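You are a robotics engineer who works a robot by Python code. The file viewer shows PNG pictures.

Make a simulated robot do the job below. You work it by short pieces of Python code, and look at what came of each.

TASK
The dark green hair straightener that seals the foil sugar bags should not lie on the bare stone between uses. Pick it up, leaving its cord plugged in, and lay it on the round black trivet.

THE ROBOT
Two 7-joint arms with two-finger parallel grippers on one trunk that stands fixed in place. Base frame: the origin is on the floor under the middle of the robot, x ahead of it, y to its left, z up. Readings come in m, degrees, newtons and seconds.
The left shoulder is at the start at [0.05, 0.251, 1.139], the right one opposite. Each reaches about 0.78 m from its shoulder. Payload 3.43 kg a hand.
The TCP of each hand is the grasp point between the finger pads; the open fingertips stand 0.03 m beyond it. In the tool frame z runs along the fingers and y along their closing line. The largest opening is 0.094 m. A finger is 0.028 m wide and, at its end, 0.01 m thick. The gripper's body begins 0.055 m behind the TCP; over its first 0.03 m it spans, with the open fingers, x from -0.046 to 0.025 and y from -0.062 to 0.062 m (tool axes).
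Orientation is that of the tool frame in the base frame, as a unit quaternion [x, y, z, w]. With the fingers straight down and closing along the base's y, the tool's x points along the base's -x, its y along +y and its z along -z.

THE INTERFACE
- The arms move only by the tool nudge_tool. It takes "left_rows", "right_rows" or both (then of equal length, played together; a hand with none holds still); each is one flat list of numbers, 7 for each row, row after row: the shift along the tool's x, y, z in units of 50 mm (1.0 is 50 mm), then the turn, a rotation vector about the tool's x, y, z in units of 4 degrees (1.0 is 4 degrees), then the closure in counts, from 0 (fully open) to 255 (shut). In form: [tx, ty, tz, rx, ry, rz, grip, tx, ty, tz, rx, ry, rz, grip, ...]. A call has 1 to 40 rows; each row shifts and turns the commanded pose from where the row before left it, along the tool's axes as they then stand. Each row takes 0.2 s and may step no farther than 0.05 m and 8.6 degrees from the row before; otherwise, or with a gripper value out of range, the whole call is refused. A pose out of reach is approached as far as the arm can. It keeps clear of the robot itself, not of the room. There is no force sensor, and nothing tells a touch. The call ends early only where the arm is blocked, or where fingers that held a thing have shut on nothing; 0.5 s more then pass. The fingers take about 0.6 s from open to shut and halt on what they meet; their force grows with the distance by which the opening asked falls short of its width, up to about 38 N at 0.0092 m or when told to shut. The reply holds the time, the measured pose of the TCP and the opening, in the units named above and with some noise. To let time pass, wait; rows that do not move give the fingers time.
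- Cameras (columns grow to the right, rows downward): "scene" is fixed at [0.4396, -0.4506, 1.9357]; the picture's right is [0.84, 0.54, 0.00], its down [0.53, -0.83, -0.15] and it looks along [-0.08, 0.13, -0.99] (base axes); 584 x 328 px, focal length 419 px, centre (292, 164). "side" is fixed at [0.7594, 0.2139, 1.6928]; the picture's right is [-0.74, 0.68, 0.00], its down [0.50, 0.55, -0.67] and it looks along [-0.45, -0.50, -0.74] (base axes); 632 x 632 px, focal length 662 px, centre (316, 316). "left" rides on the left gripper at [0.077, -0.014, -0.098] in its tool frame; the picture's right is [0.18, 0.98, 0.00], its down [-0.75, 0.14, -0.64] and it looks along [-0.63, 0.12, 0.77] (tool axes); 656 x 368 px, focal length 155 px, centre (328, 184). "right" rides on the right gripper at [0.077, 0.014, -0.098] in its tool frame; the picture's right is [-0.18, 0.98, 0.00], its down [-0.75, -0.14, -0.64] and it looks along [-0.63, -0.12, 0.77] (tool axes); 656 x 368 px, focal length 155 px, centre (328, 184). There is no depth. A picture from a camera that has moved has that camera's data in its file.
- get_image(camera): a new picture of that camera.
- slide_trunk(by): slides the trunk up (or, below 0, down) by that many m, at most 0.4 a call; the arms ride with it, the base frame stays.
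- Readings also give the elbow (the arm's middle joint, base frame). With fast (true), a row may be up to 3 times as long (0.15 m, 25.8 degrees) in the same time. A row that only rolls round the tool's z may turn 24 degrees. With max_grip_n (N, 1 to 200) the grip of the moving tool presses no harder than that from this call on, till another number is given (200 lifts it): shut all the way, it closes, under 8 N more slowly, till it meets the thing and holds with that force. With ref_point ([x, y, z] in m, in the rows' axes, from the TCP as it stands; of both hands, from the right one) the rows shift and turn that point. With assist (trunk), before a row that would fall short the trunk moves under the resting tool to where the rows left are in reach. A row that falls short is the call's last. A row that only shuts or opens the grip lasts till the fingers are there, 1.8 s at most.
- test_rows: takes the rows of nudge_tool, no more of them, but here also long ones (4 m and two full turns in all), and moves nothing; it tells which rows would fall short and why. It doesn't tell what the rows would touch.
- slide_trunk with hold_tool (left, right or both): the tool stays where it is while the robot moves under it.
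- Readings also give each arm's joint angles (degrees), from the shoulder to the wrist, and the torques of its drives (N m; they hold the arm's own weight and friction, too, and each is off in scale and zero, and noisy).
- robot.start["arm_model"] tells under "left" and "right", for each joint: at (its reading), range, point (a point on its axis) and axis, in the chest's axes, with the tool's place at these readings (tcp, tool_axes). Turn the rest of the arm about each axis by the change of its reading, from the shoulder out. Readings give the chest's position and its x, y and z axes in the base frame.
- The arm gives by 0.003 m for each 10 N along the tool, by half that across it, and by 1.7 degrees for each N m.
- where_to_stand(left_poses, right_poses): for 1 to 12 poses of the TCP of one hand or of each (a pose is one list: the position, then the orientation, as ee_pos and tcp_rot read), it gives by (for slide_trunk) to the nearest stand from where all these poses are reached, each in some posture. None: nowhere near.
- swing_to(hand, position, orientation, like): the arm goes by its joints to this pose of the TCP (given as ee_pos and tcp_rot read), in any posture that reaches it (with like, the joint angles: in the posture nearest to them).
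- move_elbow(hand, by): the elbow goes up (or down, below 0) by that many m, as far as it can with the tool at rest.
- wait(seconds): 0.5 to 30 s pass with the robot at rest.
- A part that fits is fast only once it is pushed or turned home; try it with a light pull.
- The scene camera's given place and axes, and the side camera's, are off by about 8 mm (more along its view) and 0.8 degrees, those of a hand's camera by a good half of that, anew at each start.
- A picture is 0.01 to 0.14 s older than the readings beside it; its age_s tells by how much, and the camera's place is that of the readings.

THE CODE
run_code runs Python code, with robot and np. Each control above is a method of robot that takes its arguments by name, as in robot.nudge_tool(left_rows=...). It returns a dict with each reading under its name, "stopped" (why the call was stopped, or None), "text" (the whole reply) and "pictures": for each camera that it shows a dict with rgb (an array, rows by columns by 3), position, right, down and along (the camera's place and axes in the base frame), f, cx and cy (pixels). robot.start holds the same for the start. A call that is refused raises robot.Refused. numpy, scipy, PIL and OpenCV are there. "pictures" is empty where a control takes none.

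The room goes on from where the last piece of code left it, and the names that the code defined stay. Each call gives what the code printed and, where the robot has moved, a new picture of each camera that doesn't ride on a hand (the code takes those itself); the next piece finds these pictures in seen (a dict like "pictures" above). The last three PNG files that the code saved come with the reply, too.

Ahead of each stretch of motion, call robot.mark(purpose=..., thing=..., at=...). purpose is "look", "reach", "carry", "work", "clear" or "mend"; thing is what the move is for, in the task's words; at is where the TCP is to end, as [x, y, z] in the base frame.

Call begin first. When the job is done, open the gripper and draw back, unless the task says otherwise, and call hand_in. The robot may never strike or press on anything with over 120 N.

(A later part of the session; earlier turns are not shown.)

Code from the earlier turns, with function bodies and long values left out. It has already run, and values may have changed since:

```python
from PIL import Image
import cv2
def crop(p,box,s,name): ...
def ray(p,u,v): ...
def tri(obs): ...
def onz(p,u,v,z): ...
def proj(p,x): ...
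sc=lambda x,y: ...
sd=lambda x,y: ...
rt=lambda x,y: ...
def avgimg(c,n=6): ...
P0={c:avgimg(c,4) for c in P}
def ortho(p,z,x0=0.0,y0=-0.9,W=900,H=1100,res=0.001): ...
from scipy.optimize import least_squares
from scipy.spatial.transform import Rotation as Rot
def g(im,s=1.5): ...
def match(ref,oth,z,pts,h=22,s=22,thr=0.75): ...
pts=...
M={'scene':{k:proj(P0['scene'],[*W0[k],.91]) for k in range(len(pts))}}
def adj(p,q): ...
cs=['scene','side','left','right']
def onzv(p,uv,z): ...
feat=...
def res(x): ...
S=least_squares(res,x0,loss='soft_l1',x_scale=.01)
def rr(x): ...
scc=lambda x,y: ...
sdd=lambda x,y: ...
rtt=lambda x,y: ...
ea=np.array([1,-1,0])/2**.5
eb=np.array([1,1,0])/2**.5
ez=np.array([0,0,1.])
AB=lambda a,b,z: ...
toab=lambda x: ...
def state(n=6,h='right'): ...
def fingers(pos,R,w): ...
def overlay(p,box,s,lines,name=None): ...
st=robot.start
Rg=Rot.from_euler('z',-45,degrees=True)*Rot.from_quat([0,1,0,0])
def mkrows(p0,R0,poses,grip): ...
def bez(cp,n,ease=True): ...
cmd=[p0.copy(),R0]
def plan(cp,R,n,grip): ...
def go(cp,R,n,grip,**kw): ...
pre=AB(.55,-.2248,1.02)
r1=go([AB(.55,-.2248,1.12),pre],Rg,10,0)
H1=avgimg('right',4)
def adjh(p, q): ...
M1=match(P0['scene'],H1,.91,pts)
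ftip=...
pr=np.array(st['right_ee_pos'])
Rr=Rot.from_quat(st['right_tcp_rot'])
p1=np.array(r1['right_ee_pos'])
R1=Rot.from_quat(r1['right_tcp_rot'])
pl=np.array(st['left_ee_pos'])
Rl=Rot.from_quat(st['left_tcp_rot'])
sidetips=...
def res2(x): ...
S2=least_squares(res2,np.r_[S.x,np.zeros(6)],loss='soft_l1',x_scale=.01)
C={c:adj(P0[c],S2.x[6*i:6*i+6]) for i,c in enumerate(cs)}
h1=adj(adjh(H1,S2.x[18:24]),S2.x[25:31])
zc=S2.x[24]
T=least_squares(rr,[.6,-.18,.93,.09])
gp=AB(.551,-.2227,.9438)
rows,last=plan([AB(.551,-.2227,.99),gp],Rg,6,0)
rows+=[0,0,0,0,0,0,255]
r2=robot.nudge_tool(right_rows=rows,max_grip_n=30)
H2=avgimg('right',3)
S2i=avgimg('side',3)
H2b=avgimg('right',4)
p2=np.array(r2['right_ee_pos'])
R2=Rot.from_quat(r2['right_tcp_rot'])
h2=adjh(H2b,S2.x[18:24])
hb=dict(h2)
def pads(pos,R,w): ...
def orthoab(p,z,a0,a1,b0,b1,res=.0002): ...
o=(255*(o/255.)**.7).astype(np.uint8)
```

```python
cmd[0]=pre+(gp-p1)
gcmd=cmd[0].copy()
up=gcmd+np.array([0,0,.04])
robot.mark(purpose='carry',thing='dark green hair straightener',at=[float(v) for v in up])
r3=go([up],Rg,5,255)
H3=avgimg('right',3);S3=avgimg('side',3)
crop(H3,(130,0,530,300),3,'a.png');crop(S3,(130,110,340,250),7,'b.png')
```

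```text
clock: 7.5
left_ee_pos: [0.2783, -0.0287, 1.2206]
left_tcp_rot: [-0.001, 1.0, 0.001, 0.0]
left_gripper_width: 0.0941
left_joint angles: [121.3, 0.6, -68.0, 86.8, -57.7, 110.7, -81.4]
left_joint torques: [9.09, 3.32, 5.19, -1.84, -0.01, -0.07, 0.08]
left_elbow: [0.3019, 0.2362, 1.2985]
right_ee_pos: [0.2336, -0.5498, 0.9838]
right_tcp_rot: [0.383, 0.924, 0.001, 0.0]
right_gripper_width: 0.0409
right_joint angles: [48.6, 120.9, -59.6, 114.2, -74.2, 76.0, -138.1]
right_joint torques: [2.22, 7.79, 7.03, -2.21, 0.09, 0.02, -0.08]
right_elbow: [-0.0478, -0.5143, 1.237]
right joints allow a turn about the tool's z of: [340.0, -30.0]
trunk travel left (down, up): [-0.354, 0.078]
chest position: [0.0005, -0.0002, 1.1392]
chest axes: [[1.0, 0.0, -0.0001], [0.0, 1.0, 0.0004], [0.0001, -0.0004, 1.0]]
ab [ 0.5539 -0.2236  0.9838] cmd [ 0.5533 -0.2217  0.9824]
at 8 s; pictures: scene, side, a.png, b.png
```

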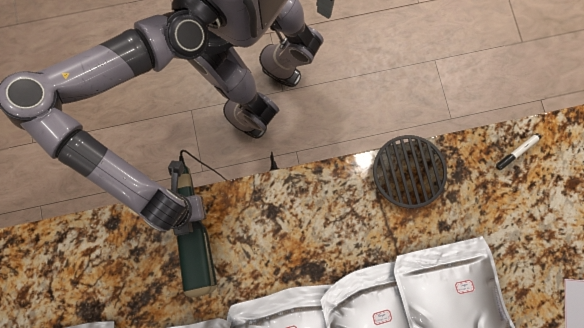

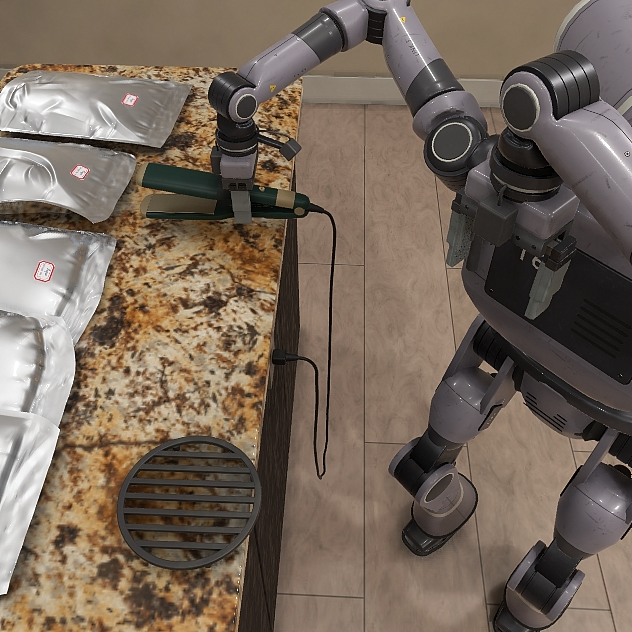

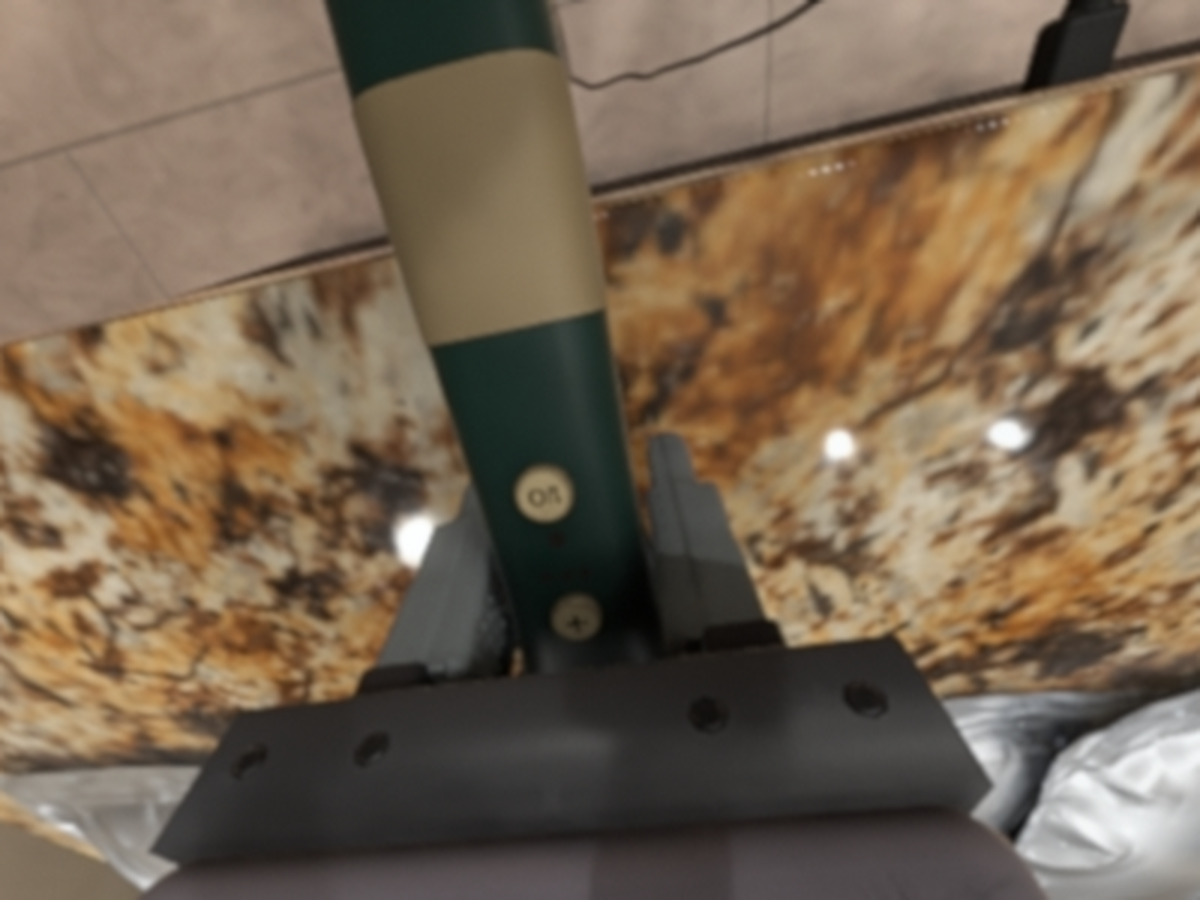

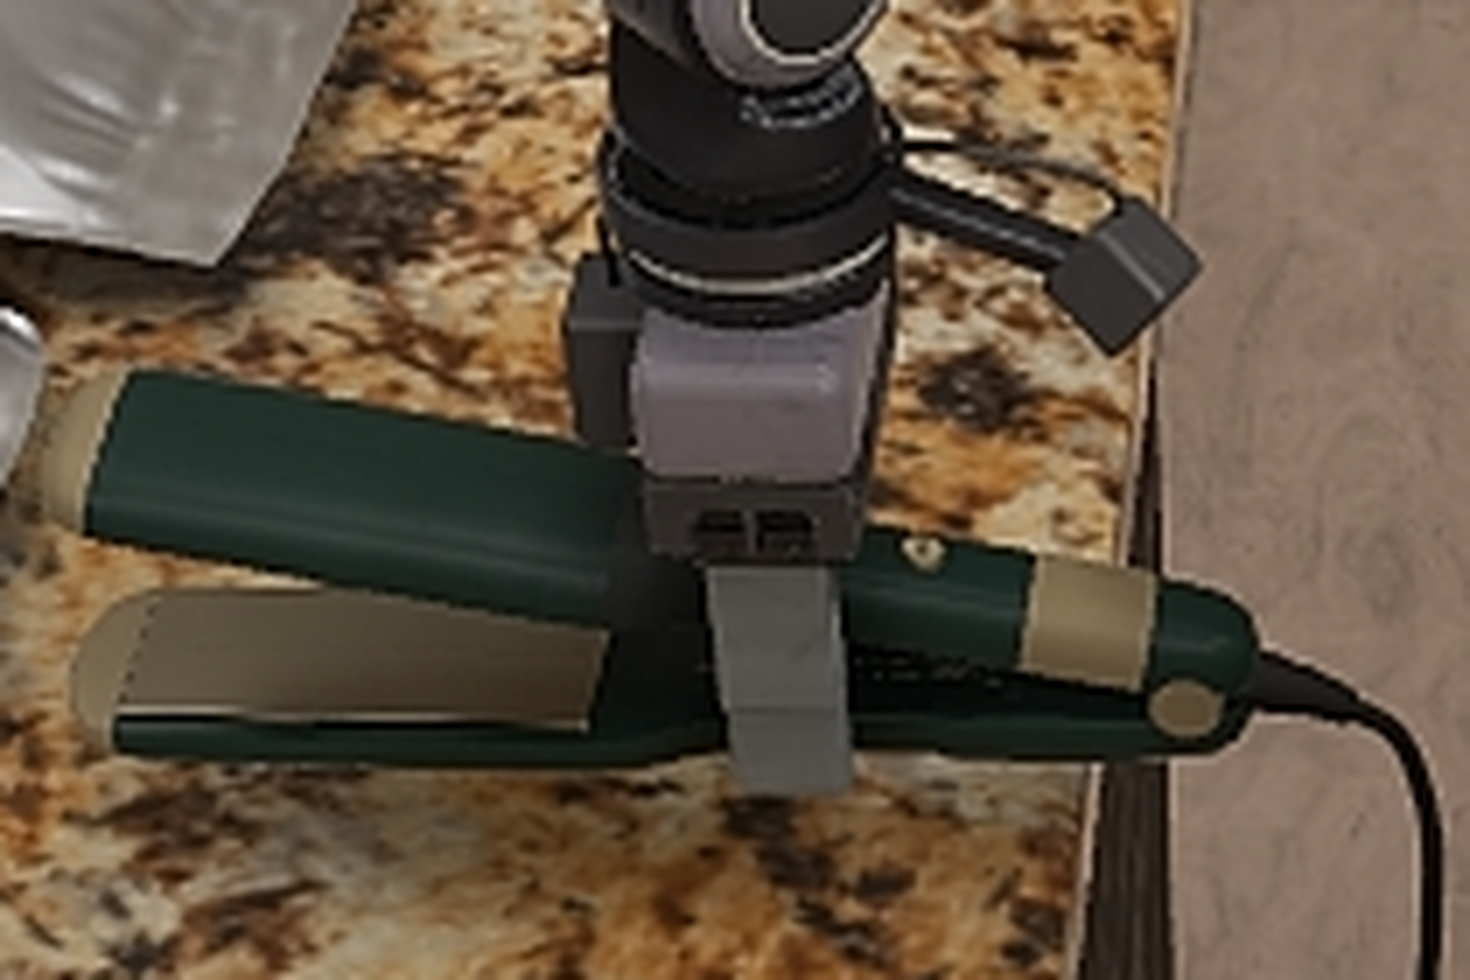

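```python
print('feet',[toab(onz(C['side'],90+x/6,410+y/6,zc)) for x,y in[(520,232),(978,412),(705,930),(330,850)]])
over=AB(.523,.3065,.978)
cp=[AB(.51,-.17,1.02),AB(.50,.05,1.02),AB(.523,.3065,1.04),over]
rows,last=plan(cp,Rg,22,255)
t=robot.test_rows(right_rows=rows)['text'];print(t)
if 'every row is in reach' in t:
    robot.mark(purpose='carry',thing='dark green hair straightener',at=[float(v) for v in over])
    r4=go(cp,Rg,22,255)
    H4=avgimg('right',3);S4=avgimg('side',3);C4=avgimg('scene',3)
    crop(H4,(130,0,530,300),3,'a.png');crop(S4,(50,370,350,600),5,'b.png');crop(C4,(330,80,490,260),6,'c.png')
```

```text
feet [array([0.5972, 0.2285, 0.9085]), array([0.4887, 0.2681, 0.9085]), array([0.5302, 0.3841, 0.9085]), array([0.6084, 0.3717, 0.9085])]
every row is in reach
clock: 12.5
left_ee_pos: [0.2786, -0.0284, 1.2204]
left_tcp_rot: [-0.001, 1.0, 0.001, 0.0]
left_gripper_width: 0.0941
left_joint angles: [121.3, 0.7, -68.2, 87.0, -57.6, 110.5, -81.5]
left_joint torques: [9.03, 3.46, 5.19, -1.88, -0.03, -0.06, 0.07]
left_elbow: [0.3044, 0.2362, 1.2987]
right_ee_pos: [0.5868, -0.1515, 0.9769]
right_tcp_rot: [0.382, 0.924, -0.001, 0.0]
right_gripper_width: 0.0409
right_joint angles: [89.2, 14.4, -81.0, 51.0, -96.2, 96.3, -98.9]
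right_joint torques: [19.19, 0.14, 5.51, 0.9, -0.13, -0.11, 0.04]
right_elbow: [0.3443, -0.3091, 1.1384]
right joints allow a turn about the tool's z of: [270.0, -70.0]
trunk travel left (down, up): [-0.354, 0.078]
chest position: [0.0008, 0.0, 1.14]
chest axes: [[1.0, 0.0, -0.0005], [0.0, 1.0, 0.0001], [0.0005, -0.0001, 1.0]]
ab [0.5221 0.3078 0.9769] cmd [0.523  0.3065 0.978 ]
at 13 s; pictures: scene, side, a.png, b.png, c.png
```

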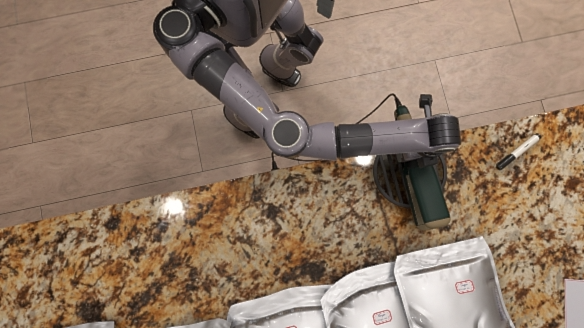

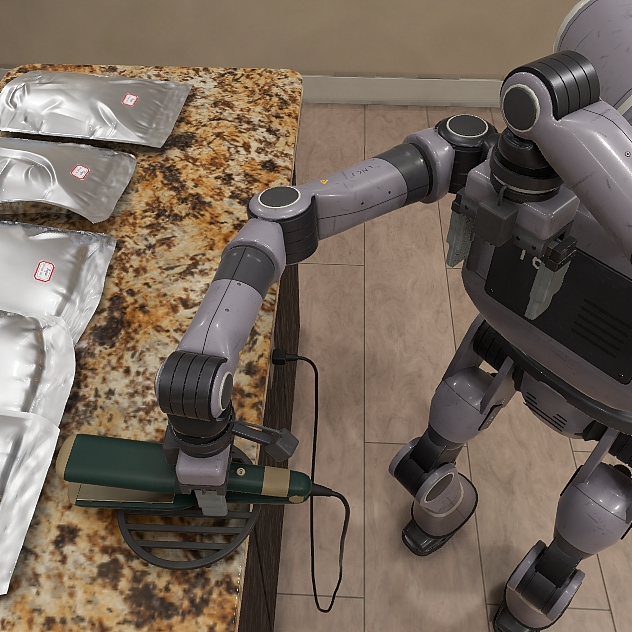

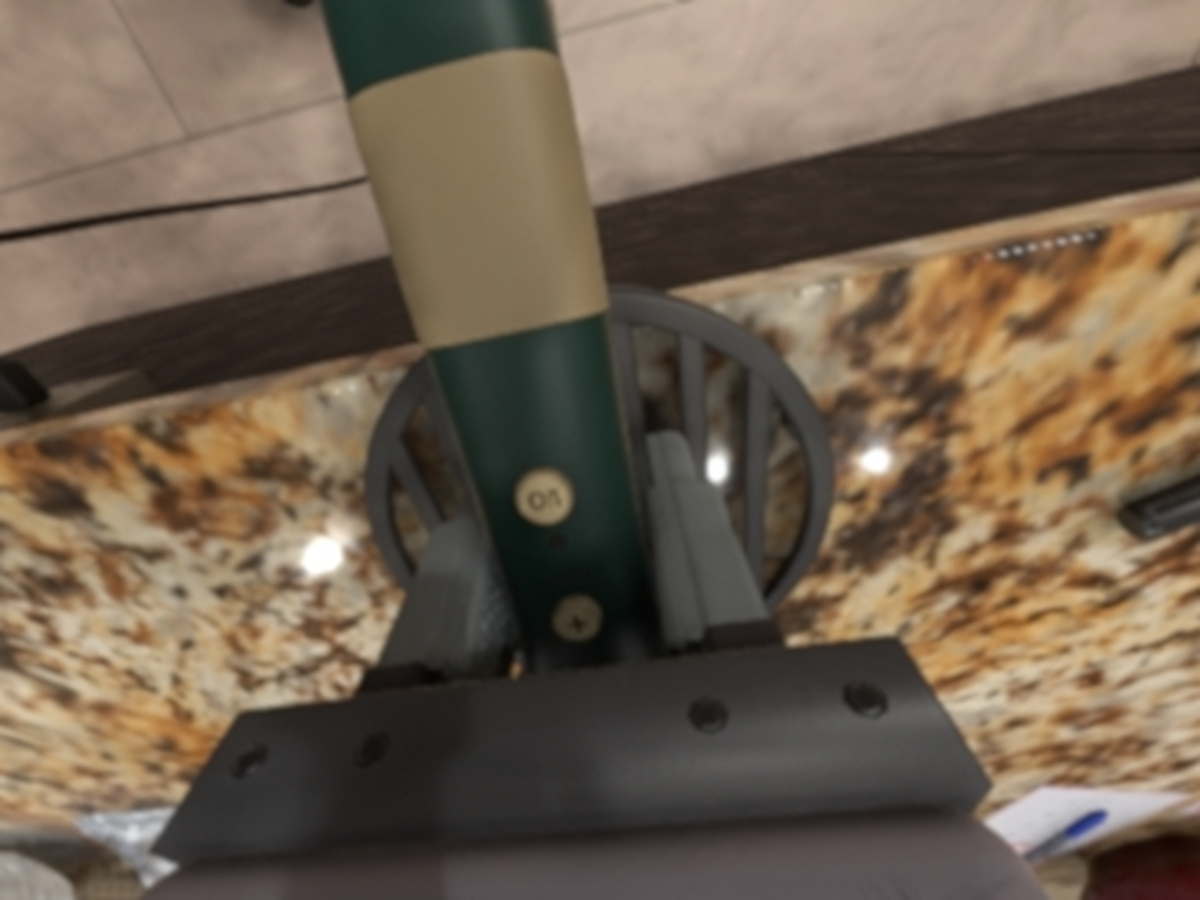

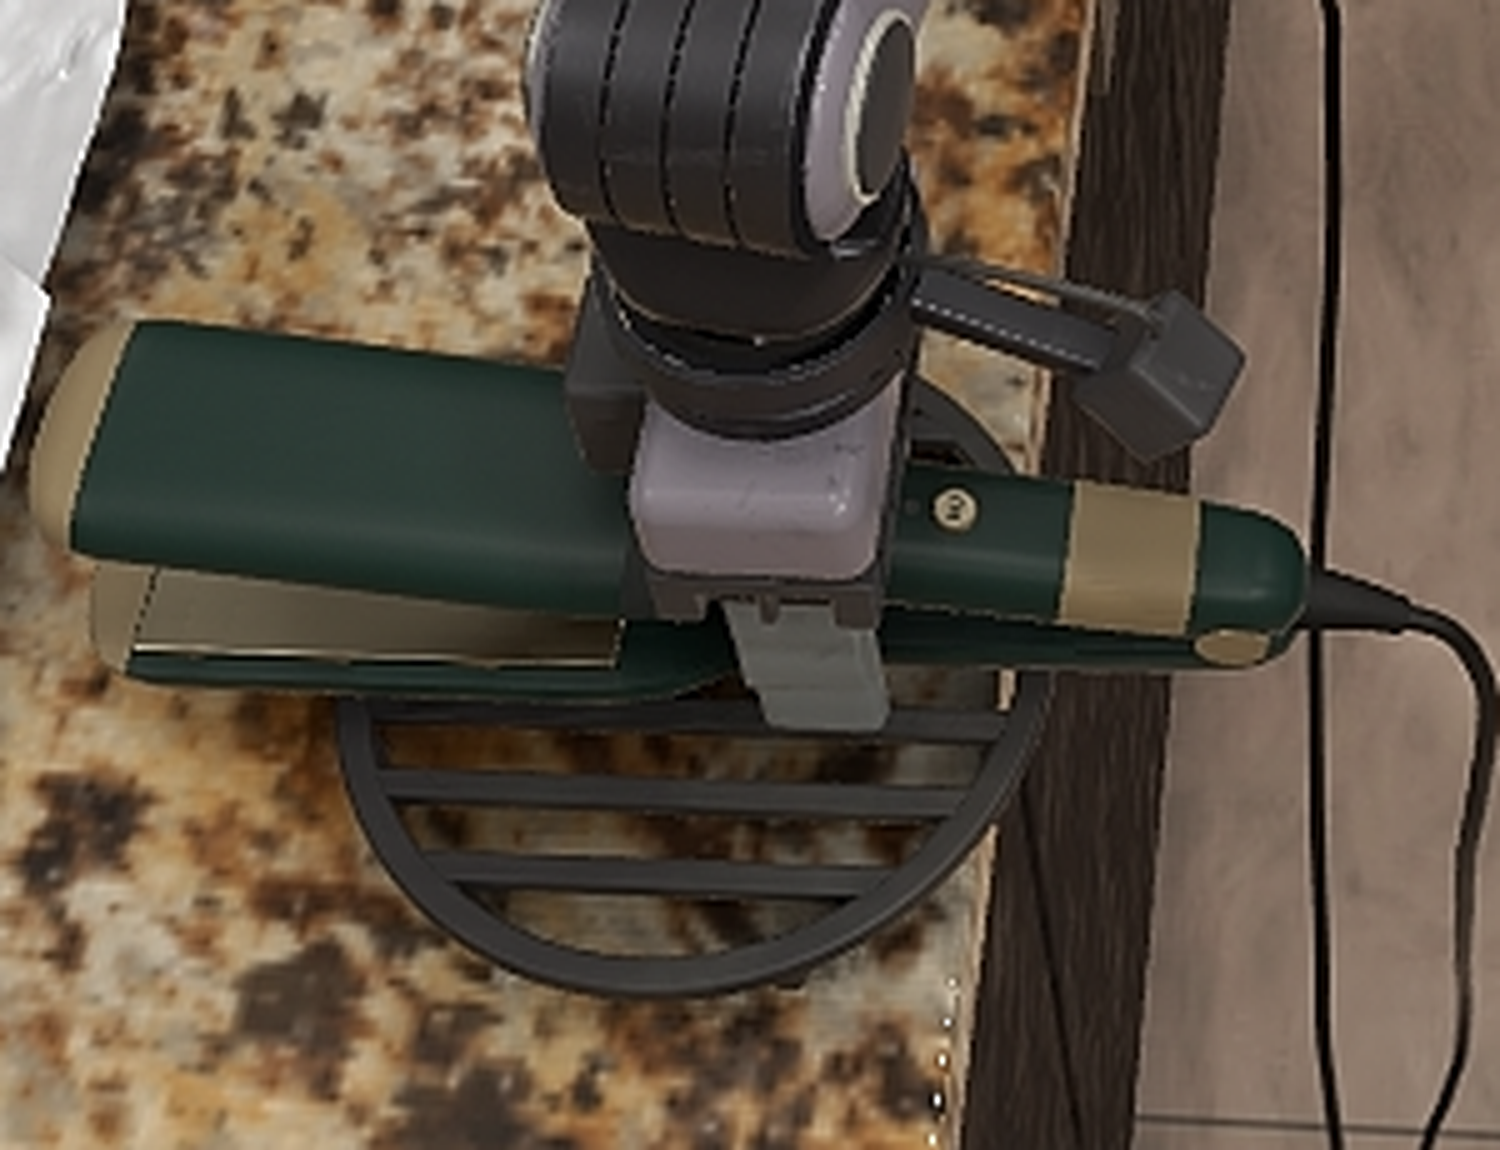

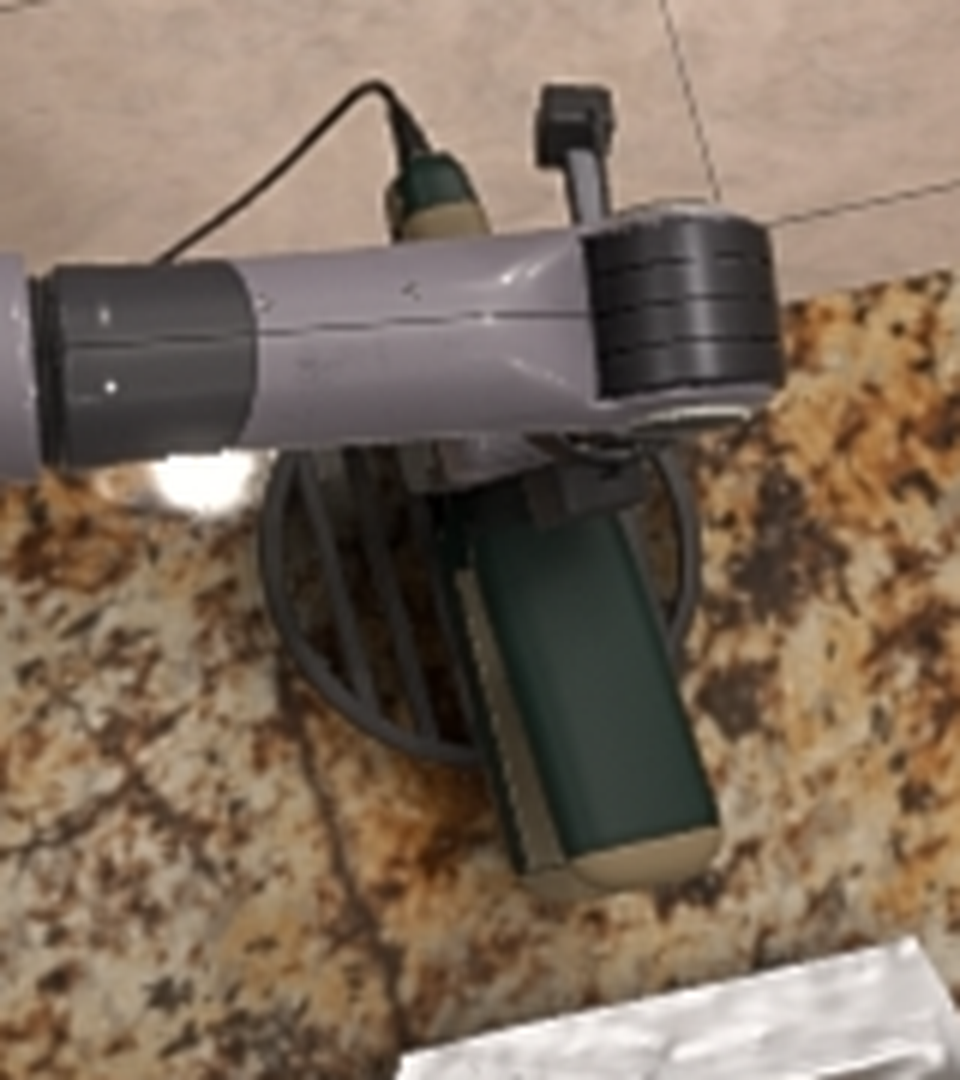

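```python
def gam(o,g=.55): return (255*(o/255.)**g).astype(np.uint8)
o=gam(orthoab(C['side'],zc,.45,.67,.2,.42,res=.0002))
for a in np.arange(.46,.67,.02): o[int(round((a-.45)/.0002)),::8]=[255,0,0]
Image.fromarray(o).save('a.png')
s=dict(P0['side']);s['rgb']=gam(s['rgb']);crop(s,(220,450,280,520),16,'b.png')
h4=adjh(H4,S2.x[18:24])
o=gam(np.vstack([orthoab(h4,zc,.45,.55,.2,.42),orthoab(C['left'],zc,.45,.55,.2,.42),orthoab(C['scene'],zc,.45,.55,.2,.42)]))
Image.fromarray(o).save('c.png')
s4=adj(S4,S2.x[6:12]);c4=adj(C4,S2.x[0:6])
t=tri([(s4,50+955/5,370+509/5),(h4,130+544/3,497/3)]);print('button',toab(t[0]),t[1])
t=tri([(s4,50+1408/5,370+614/5),(c4,330+396/6,80+108/6)]);print('relief',toab(t[0]),t[1], 'was',toab(tri([sdd(1225,480),rtt(737,120),scc(190,165)])[0]))
```

```text
button [0.4922 0.3075 0.9996] [0.001, 0.001]
relief [0.3849 0.308  0.9569] [0.0001, 0.0001] was [ 0.4159 -0.2223  0.9185]
at 13 s; pictures: a.png, b.png, c.png
```

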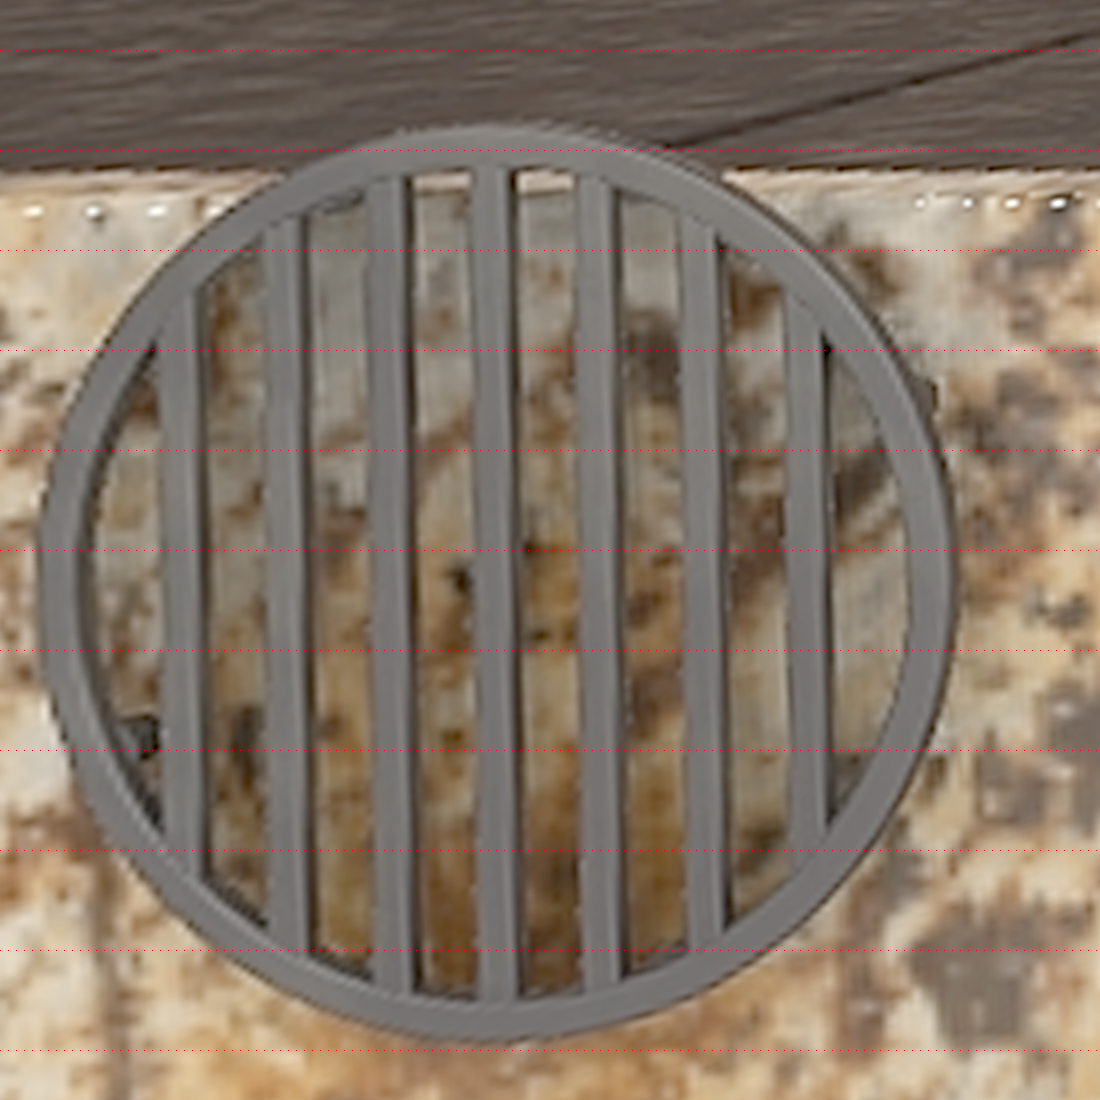

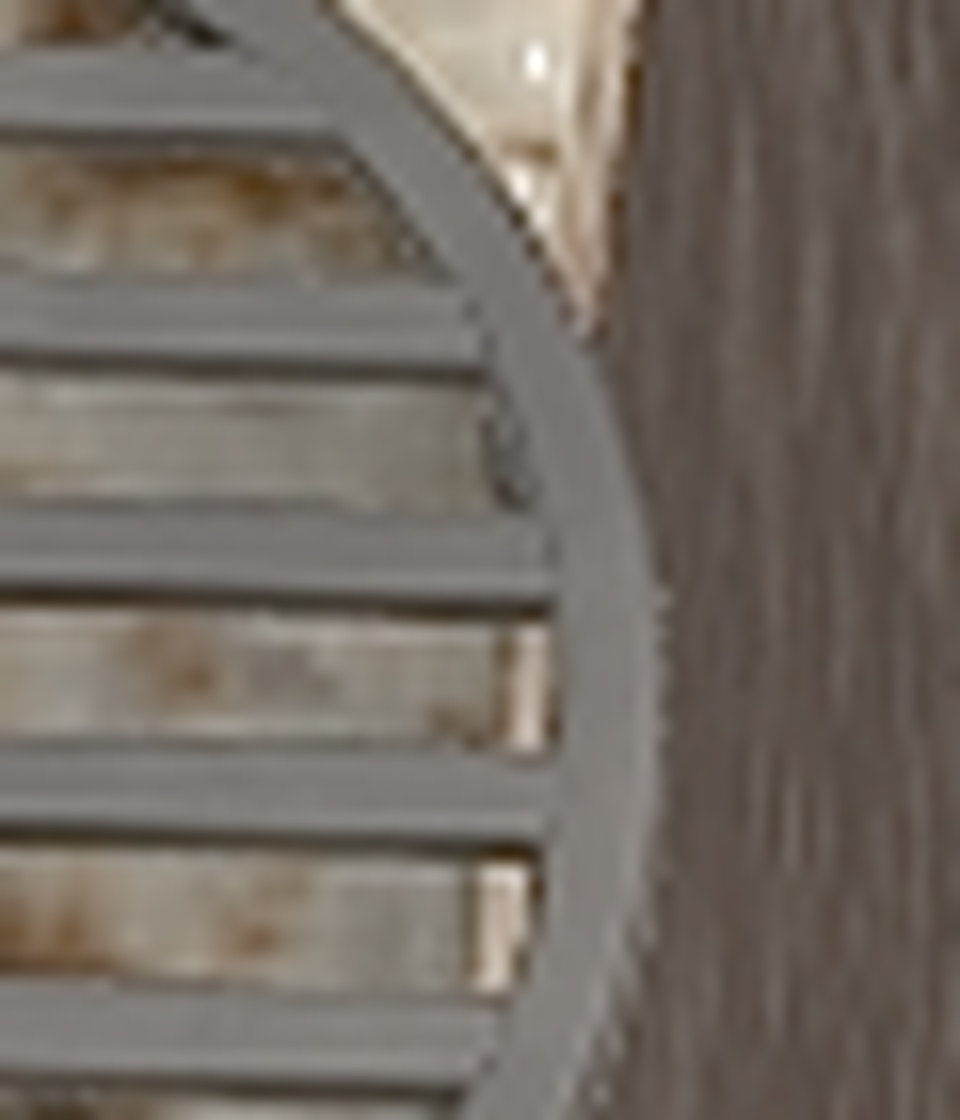

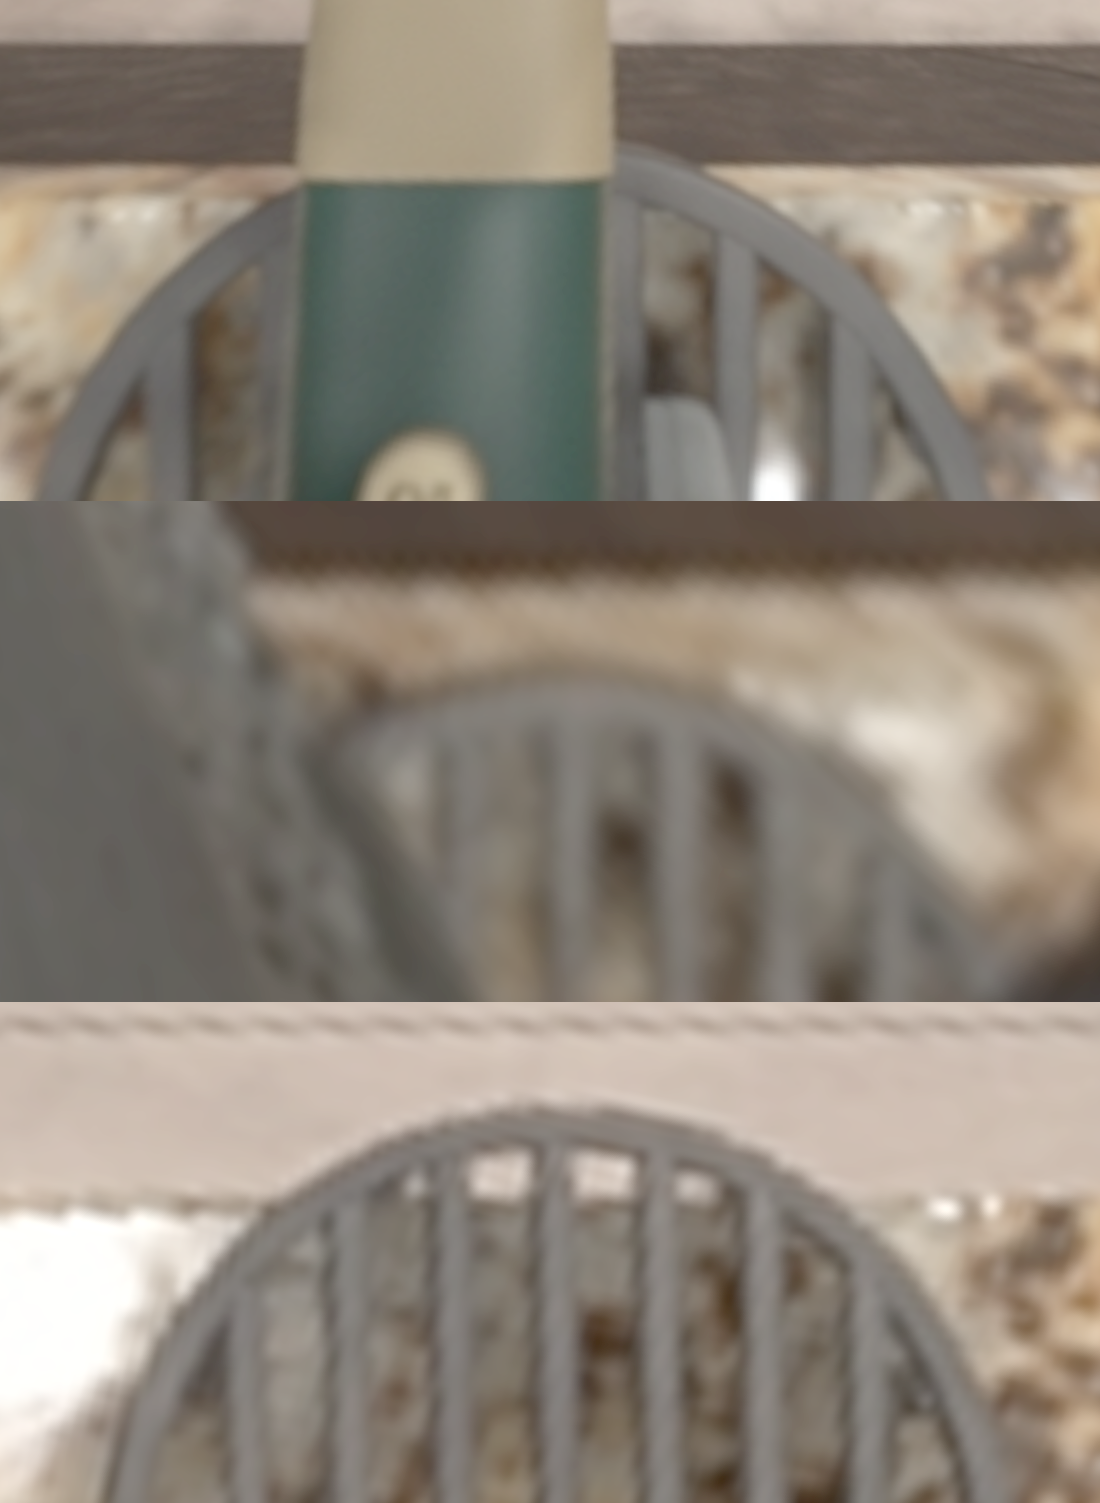

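```python
Rp=Rot.from_rotvec(-eb*np.radians(1.2))*Rg
put=AB(.535,.3072,.9584)
robot.mark(purpose='carry',thing='dark green hair straightener',at=[float(v) for v in put])
r5=go([AB(.535,.3072,.972),put],Rp,6,255)
H5=avgimg('right',3);S5=avgimg('side',3);C5=avgimg('scene',3)
crop(H5,(130,0,530,300),3,'a.png');crop(S5,(50,370,350,600),5,'b.png');crop(C5,(330,80,490,260),6,'c.png')
```

```text
clock: 14.7
left_ee_pos: [0.2781, -0.0283, 1.2207]
left_tcp_rot: [-0.001, 1.0, 0.0, 0.0]
left_gripper_width: 0.0941
left_joint angles: [121.3, 0.7, -68.2, 87.0, -57.6, 110.5, -81.4]
left_joint torques: [8.85, 3.12, 5.01, -1.59, -0.03, -0.1, 0.08]
left_elbow: [0.3044, 0.2362, 1.2987]
right_ee_pos: [0.5947, -0.1614, 0.962]
right_tcp_rot: [0.381, 0.924, -0.001, 0.014]
right_gripper_width: 0.0409
right_joint angles: [87.9, 14.6, -82.0, 49.8, -97.7, 93.7, -100.4]
right_joint torques: [15.79, 0.15, 4.43, 0.45, 0.04, 0.2, 0.03]
right_elbow: [0.346, -0.3065, 1.1297]
right joints allow a turn about the tool's z of: [270.0, -70.0]
trunk travel left (down, up): [-0.354, 0.078]
chest position: [0.0004, 0.0002, 1.1401]
chest axes: [[1.0, 0.0, 0.0], [0.0, 1.0, -0.0001], [0.0, 0.0001, 1.0]]
ab [0.5346 0.3064 0.962 ] cmd [0.535  0.3072 0.9584]
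at 15 s; pictures: scene, side, a.png, b.png, c.png
```

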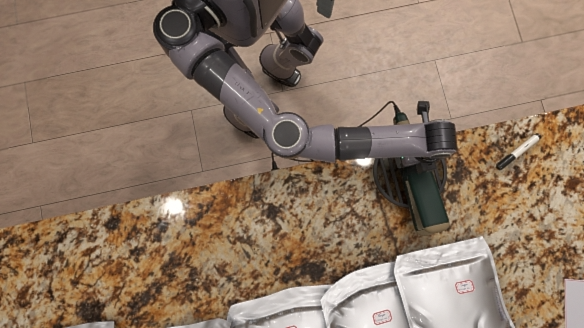

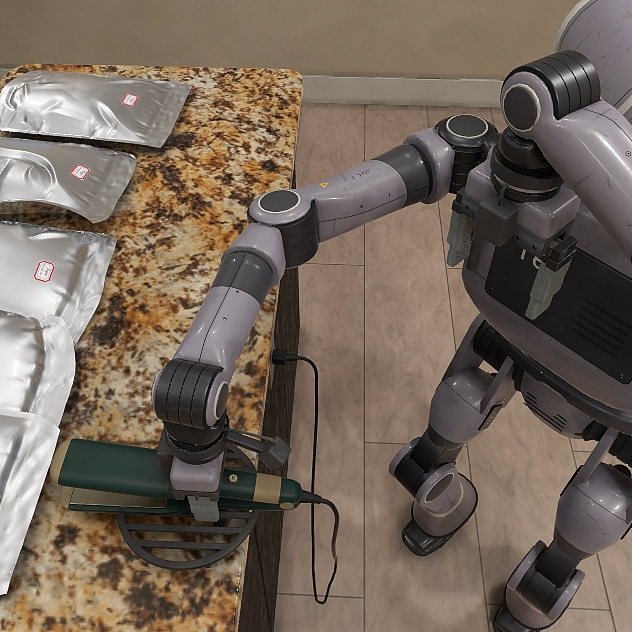

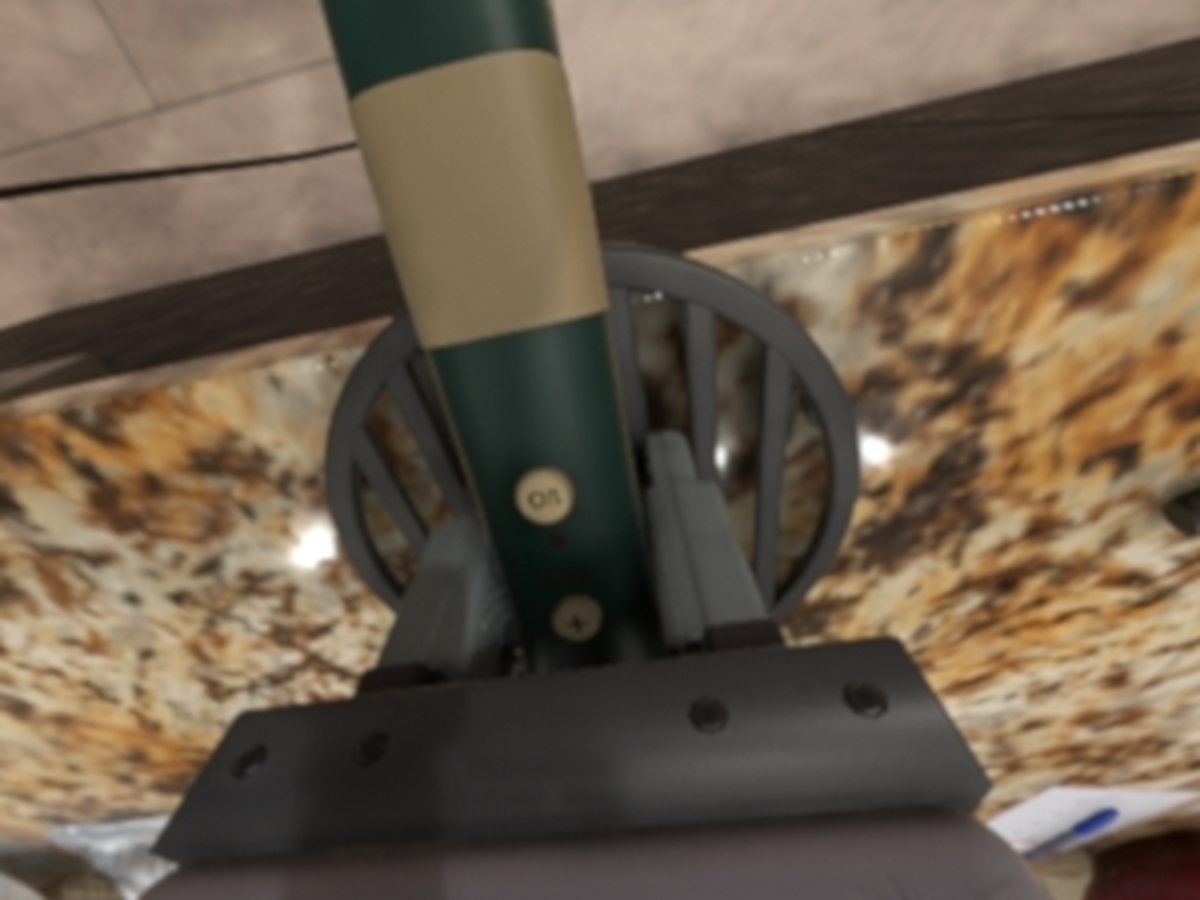

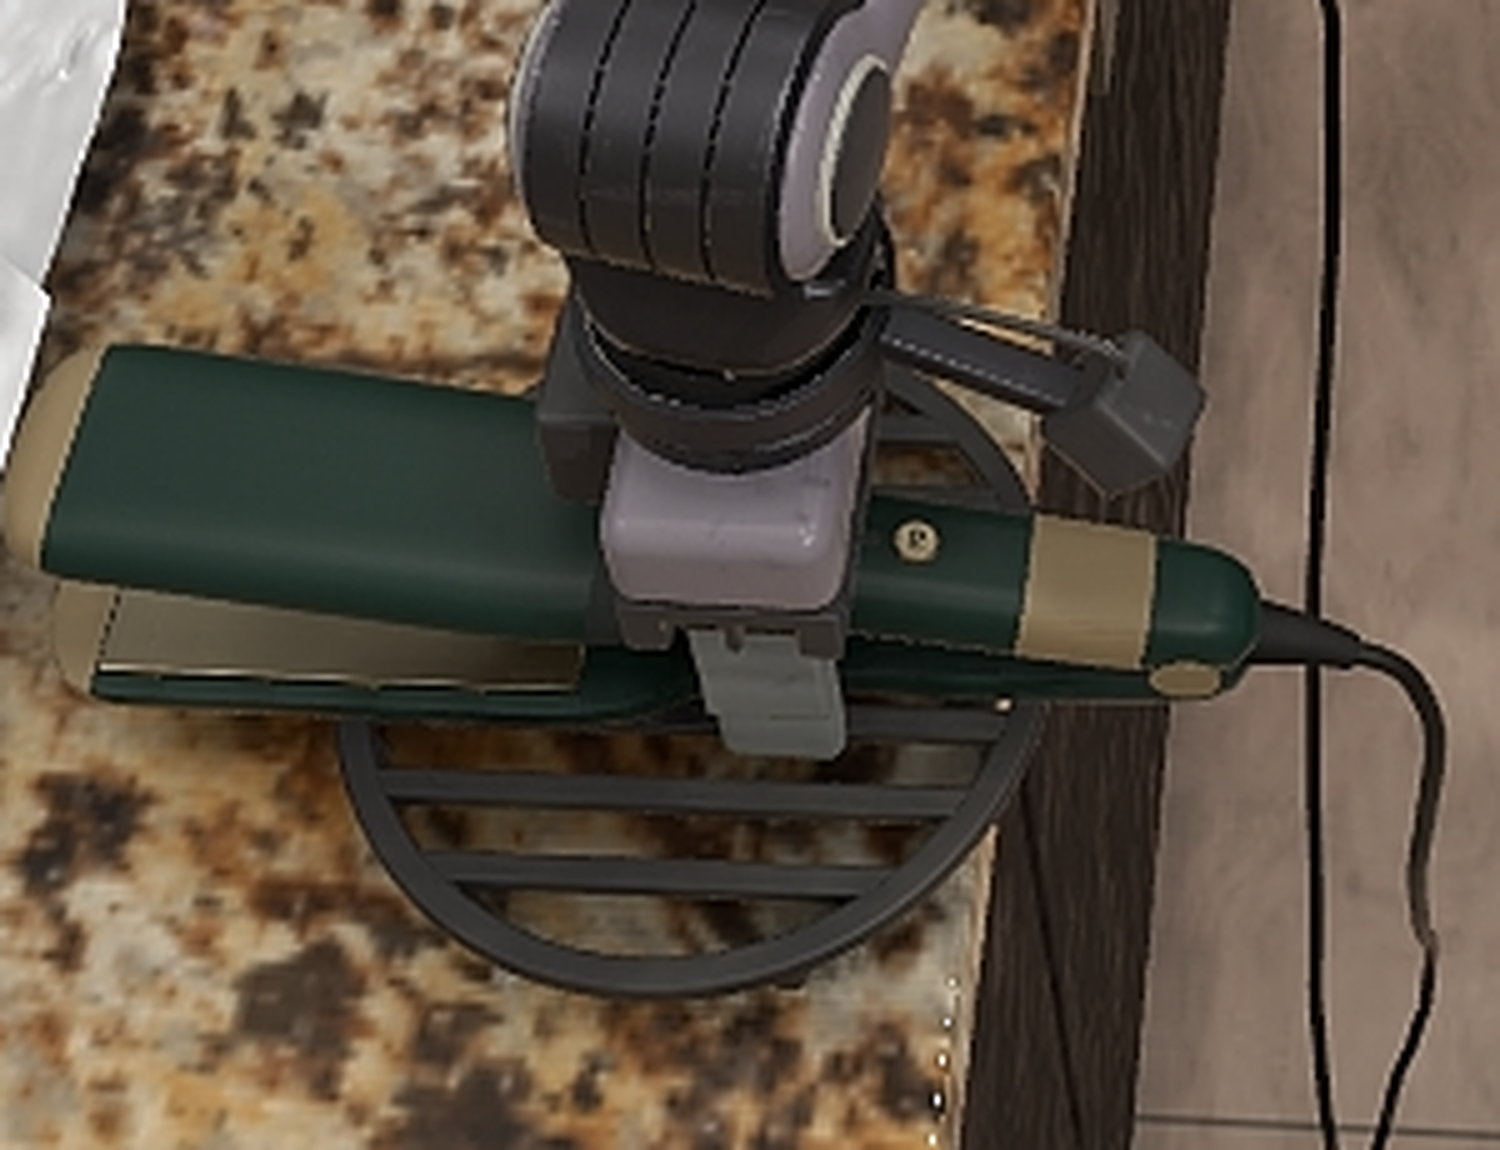

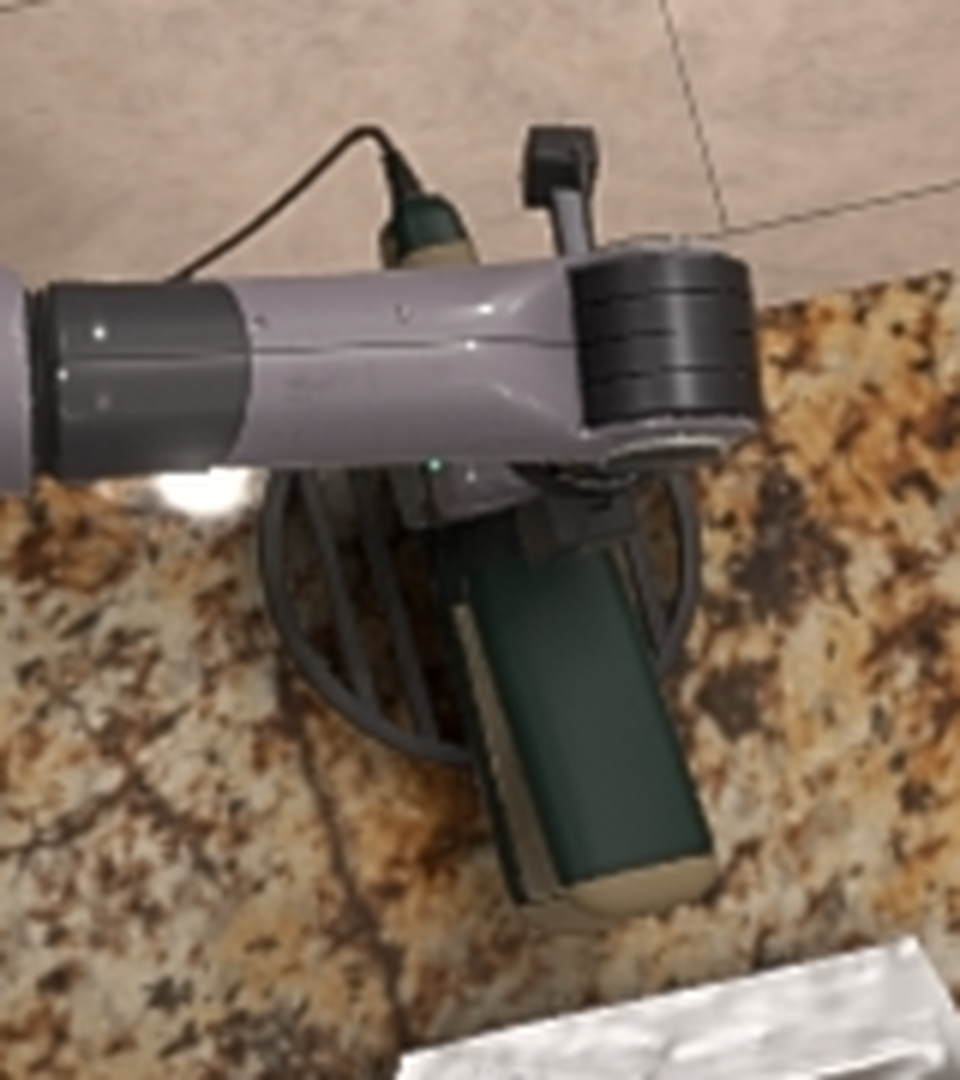

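```python
end=AB(.49,.25,1.11)
robot.mark(purpose='clear',thing='dark green hair straightener',at=[float(v) for v in end])
e=put+np.array([0,0,.003])
rows=mkrows(cmd[0],cmd[1],[(e,Rp)],255)+[0,0,0,0,0,0,0]
cmd[0]=e
r_,last=plan([AB(.535,.3072,1.06),AB(.535,.3072,1.10),end],Rg,9,0)
r6=robot.nudge_tool(right_rows=rows+r_);cmd[0],cmd[1]=last
print(r6['text'])
H6=avgimg('right',3);S6=avgimg('side',3);C6=avgimg('scene',3);L6=avgimg('left',3)
crop(H6,(130,0,530,300),3,'a.png');crop(S6,(40,330,360,610),4,'b.png');crop(C6,(330,80,490,260),6,'c.png')
```

```text
clock: 18.1
left_ee_pos: [0.2782, -0.0283, 1.2205]
left_tcp_rot: [-0.001, 1.0, 0.0, 0.0]
left_gripper_width: 0.0941
left_joint angles: [121.3, 0.7, -68.1, 86.9, -57.6, 110.5, -81.5]
left_joint torques: [9.89, 2.67, 5.25, -1.99, 0.02, 0.03, 0.03]
left_elbow: [0.302, 0.2346, 1.3001]
right_ee_pos: [0.5218, -0.1691, 1.1119]
right_tcp_rot: [0.381, 0.924, 0.001, 0.002]
right_gripper_width: 0.0939
right_joint angles: [107.6, 24.8, -87.4, 69.4, -78.5, 104.7, -88.7]
right_joint torques: [15.11, -1.06, 5.37, -1.34, 0.13, 0.08, -0.08]
right_elbow: [0.3146, -0.3581, 1.2226]
right joints allow a turn about the tool's z of: [280.0, -80.0]
trunk travel left (down, up): [-0.354, 0.078]
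chest position: [0.0003, 0.0001, 1.1394]
chest axes: [[1.0, 0.0, 0.0001], [0.0, 1.0, 0.0], [-0.0001, 0.0, 1.0]]
at 18 s; pictures: scene, side, a.png, b.png, c.png
```

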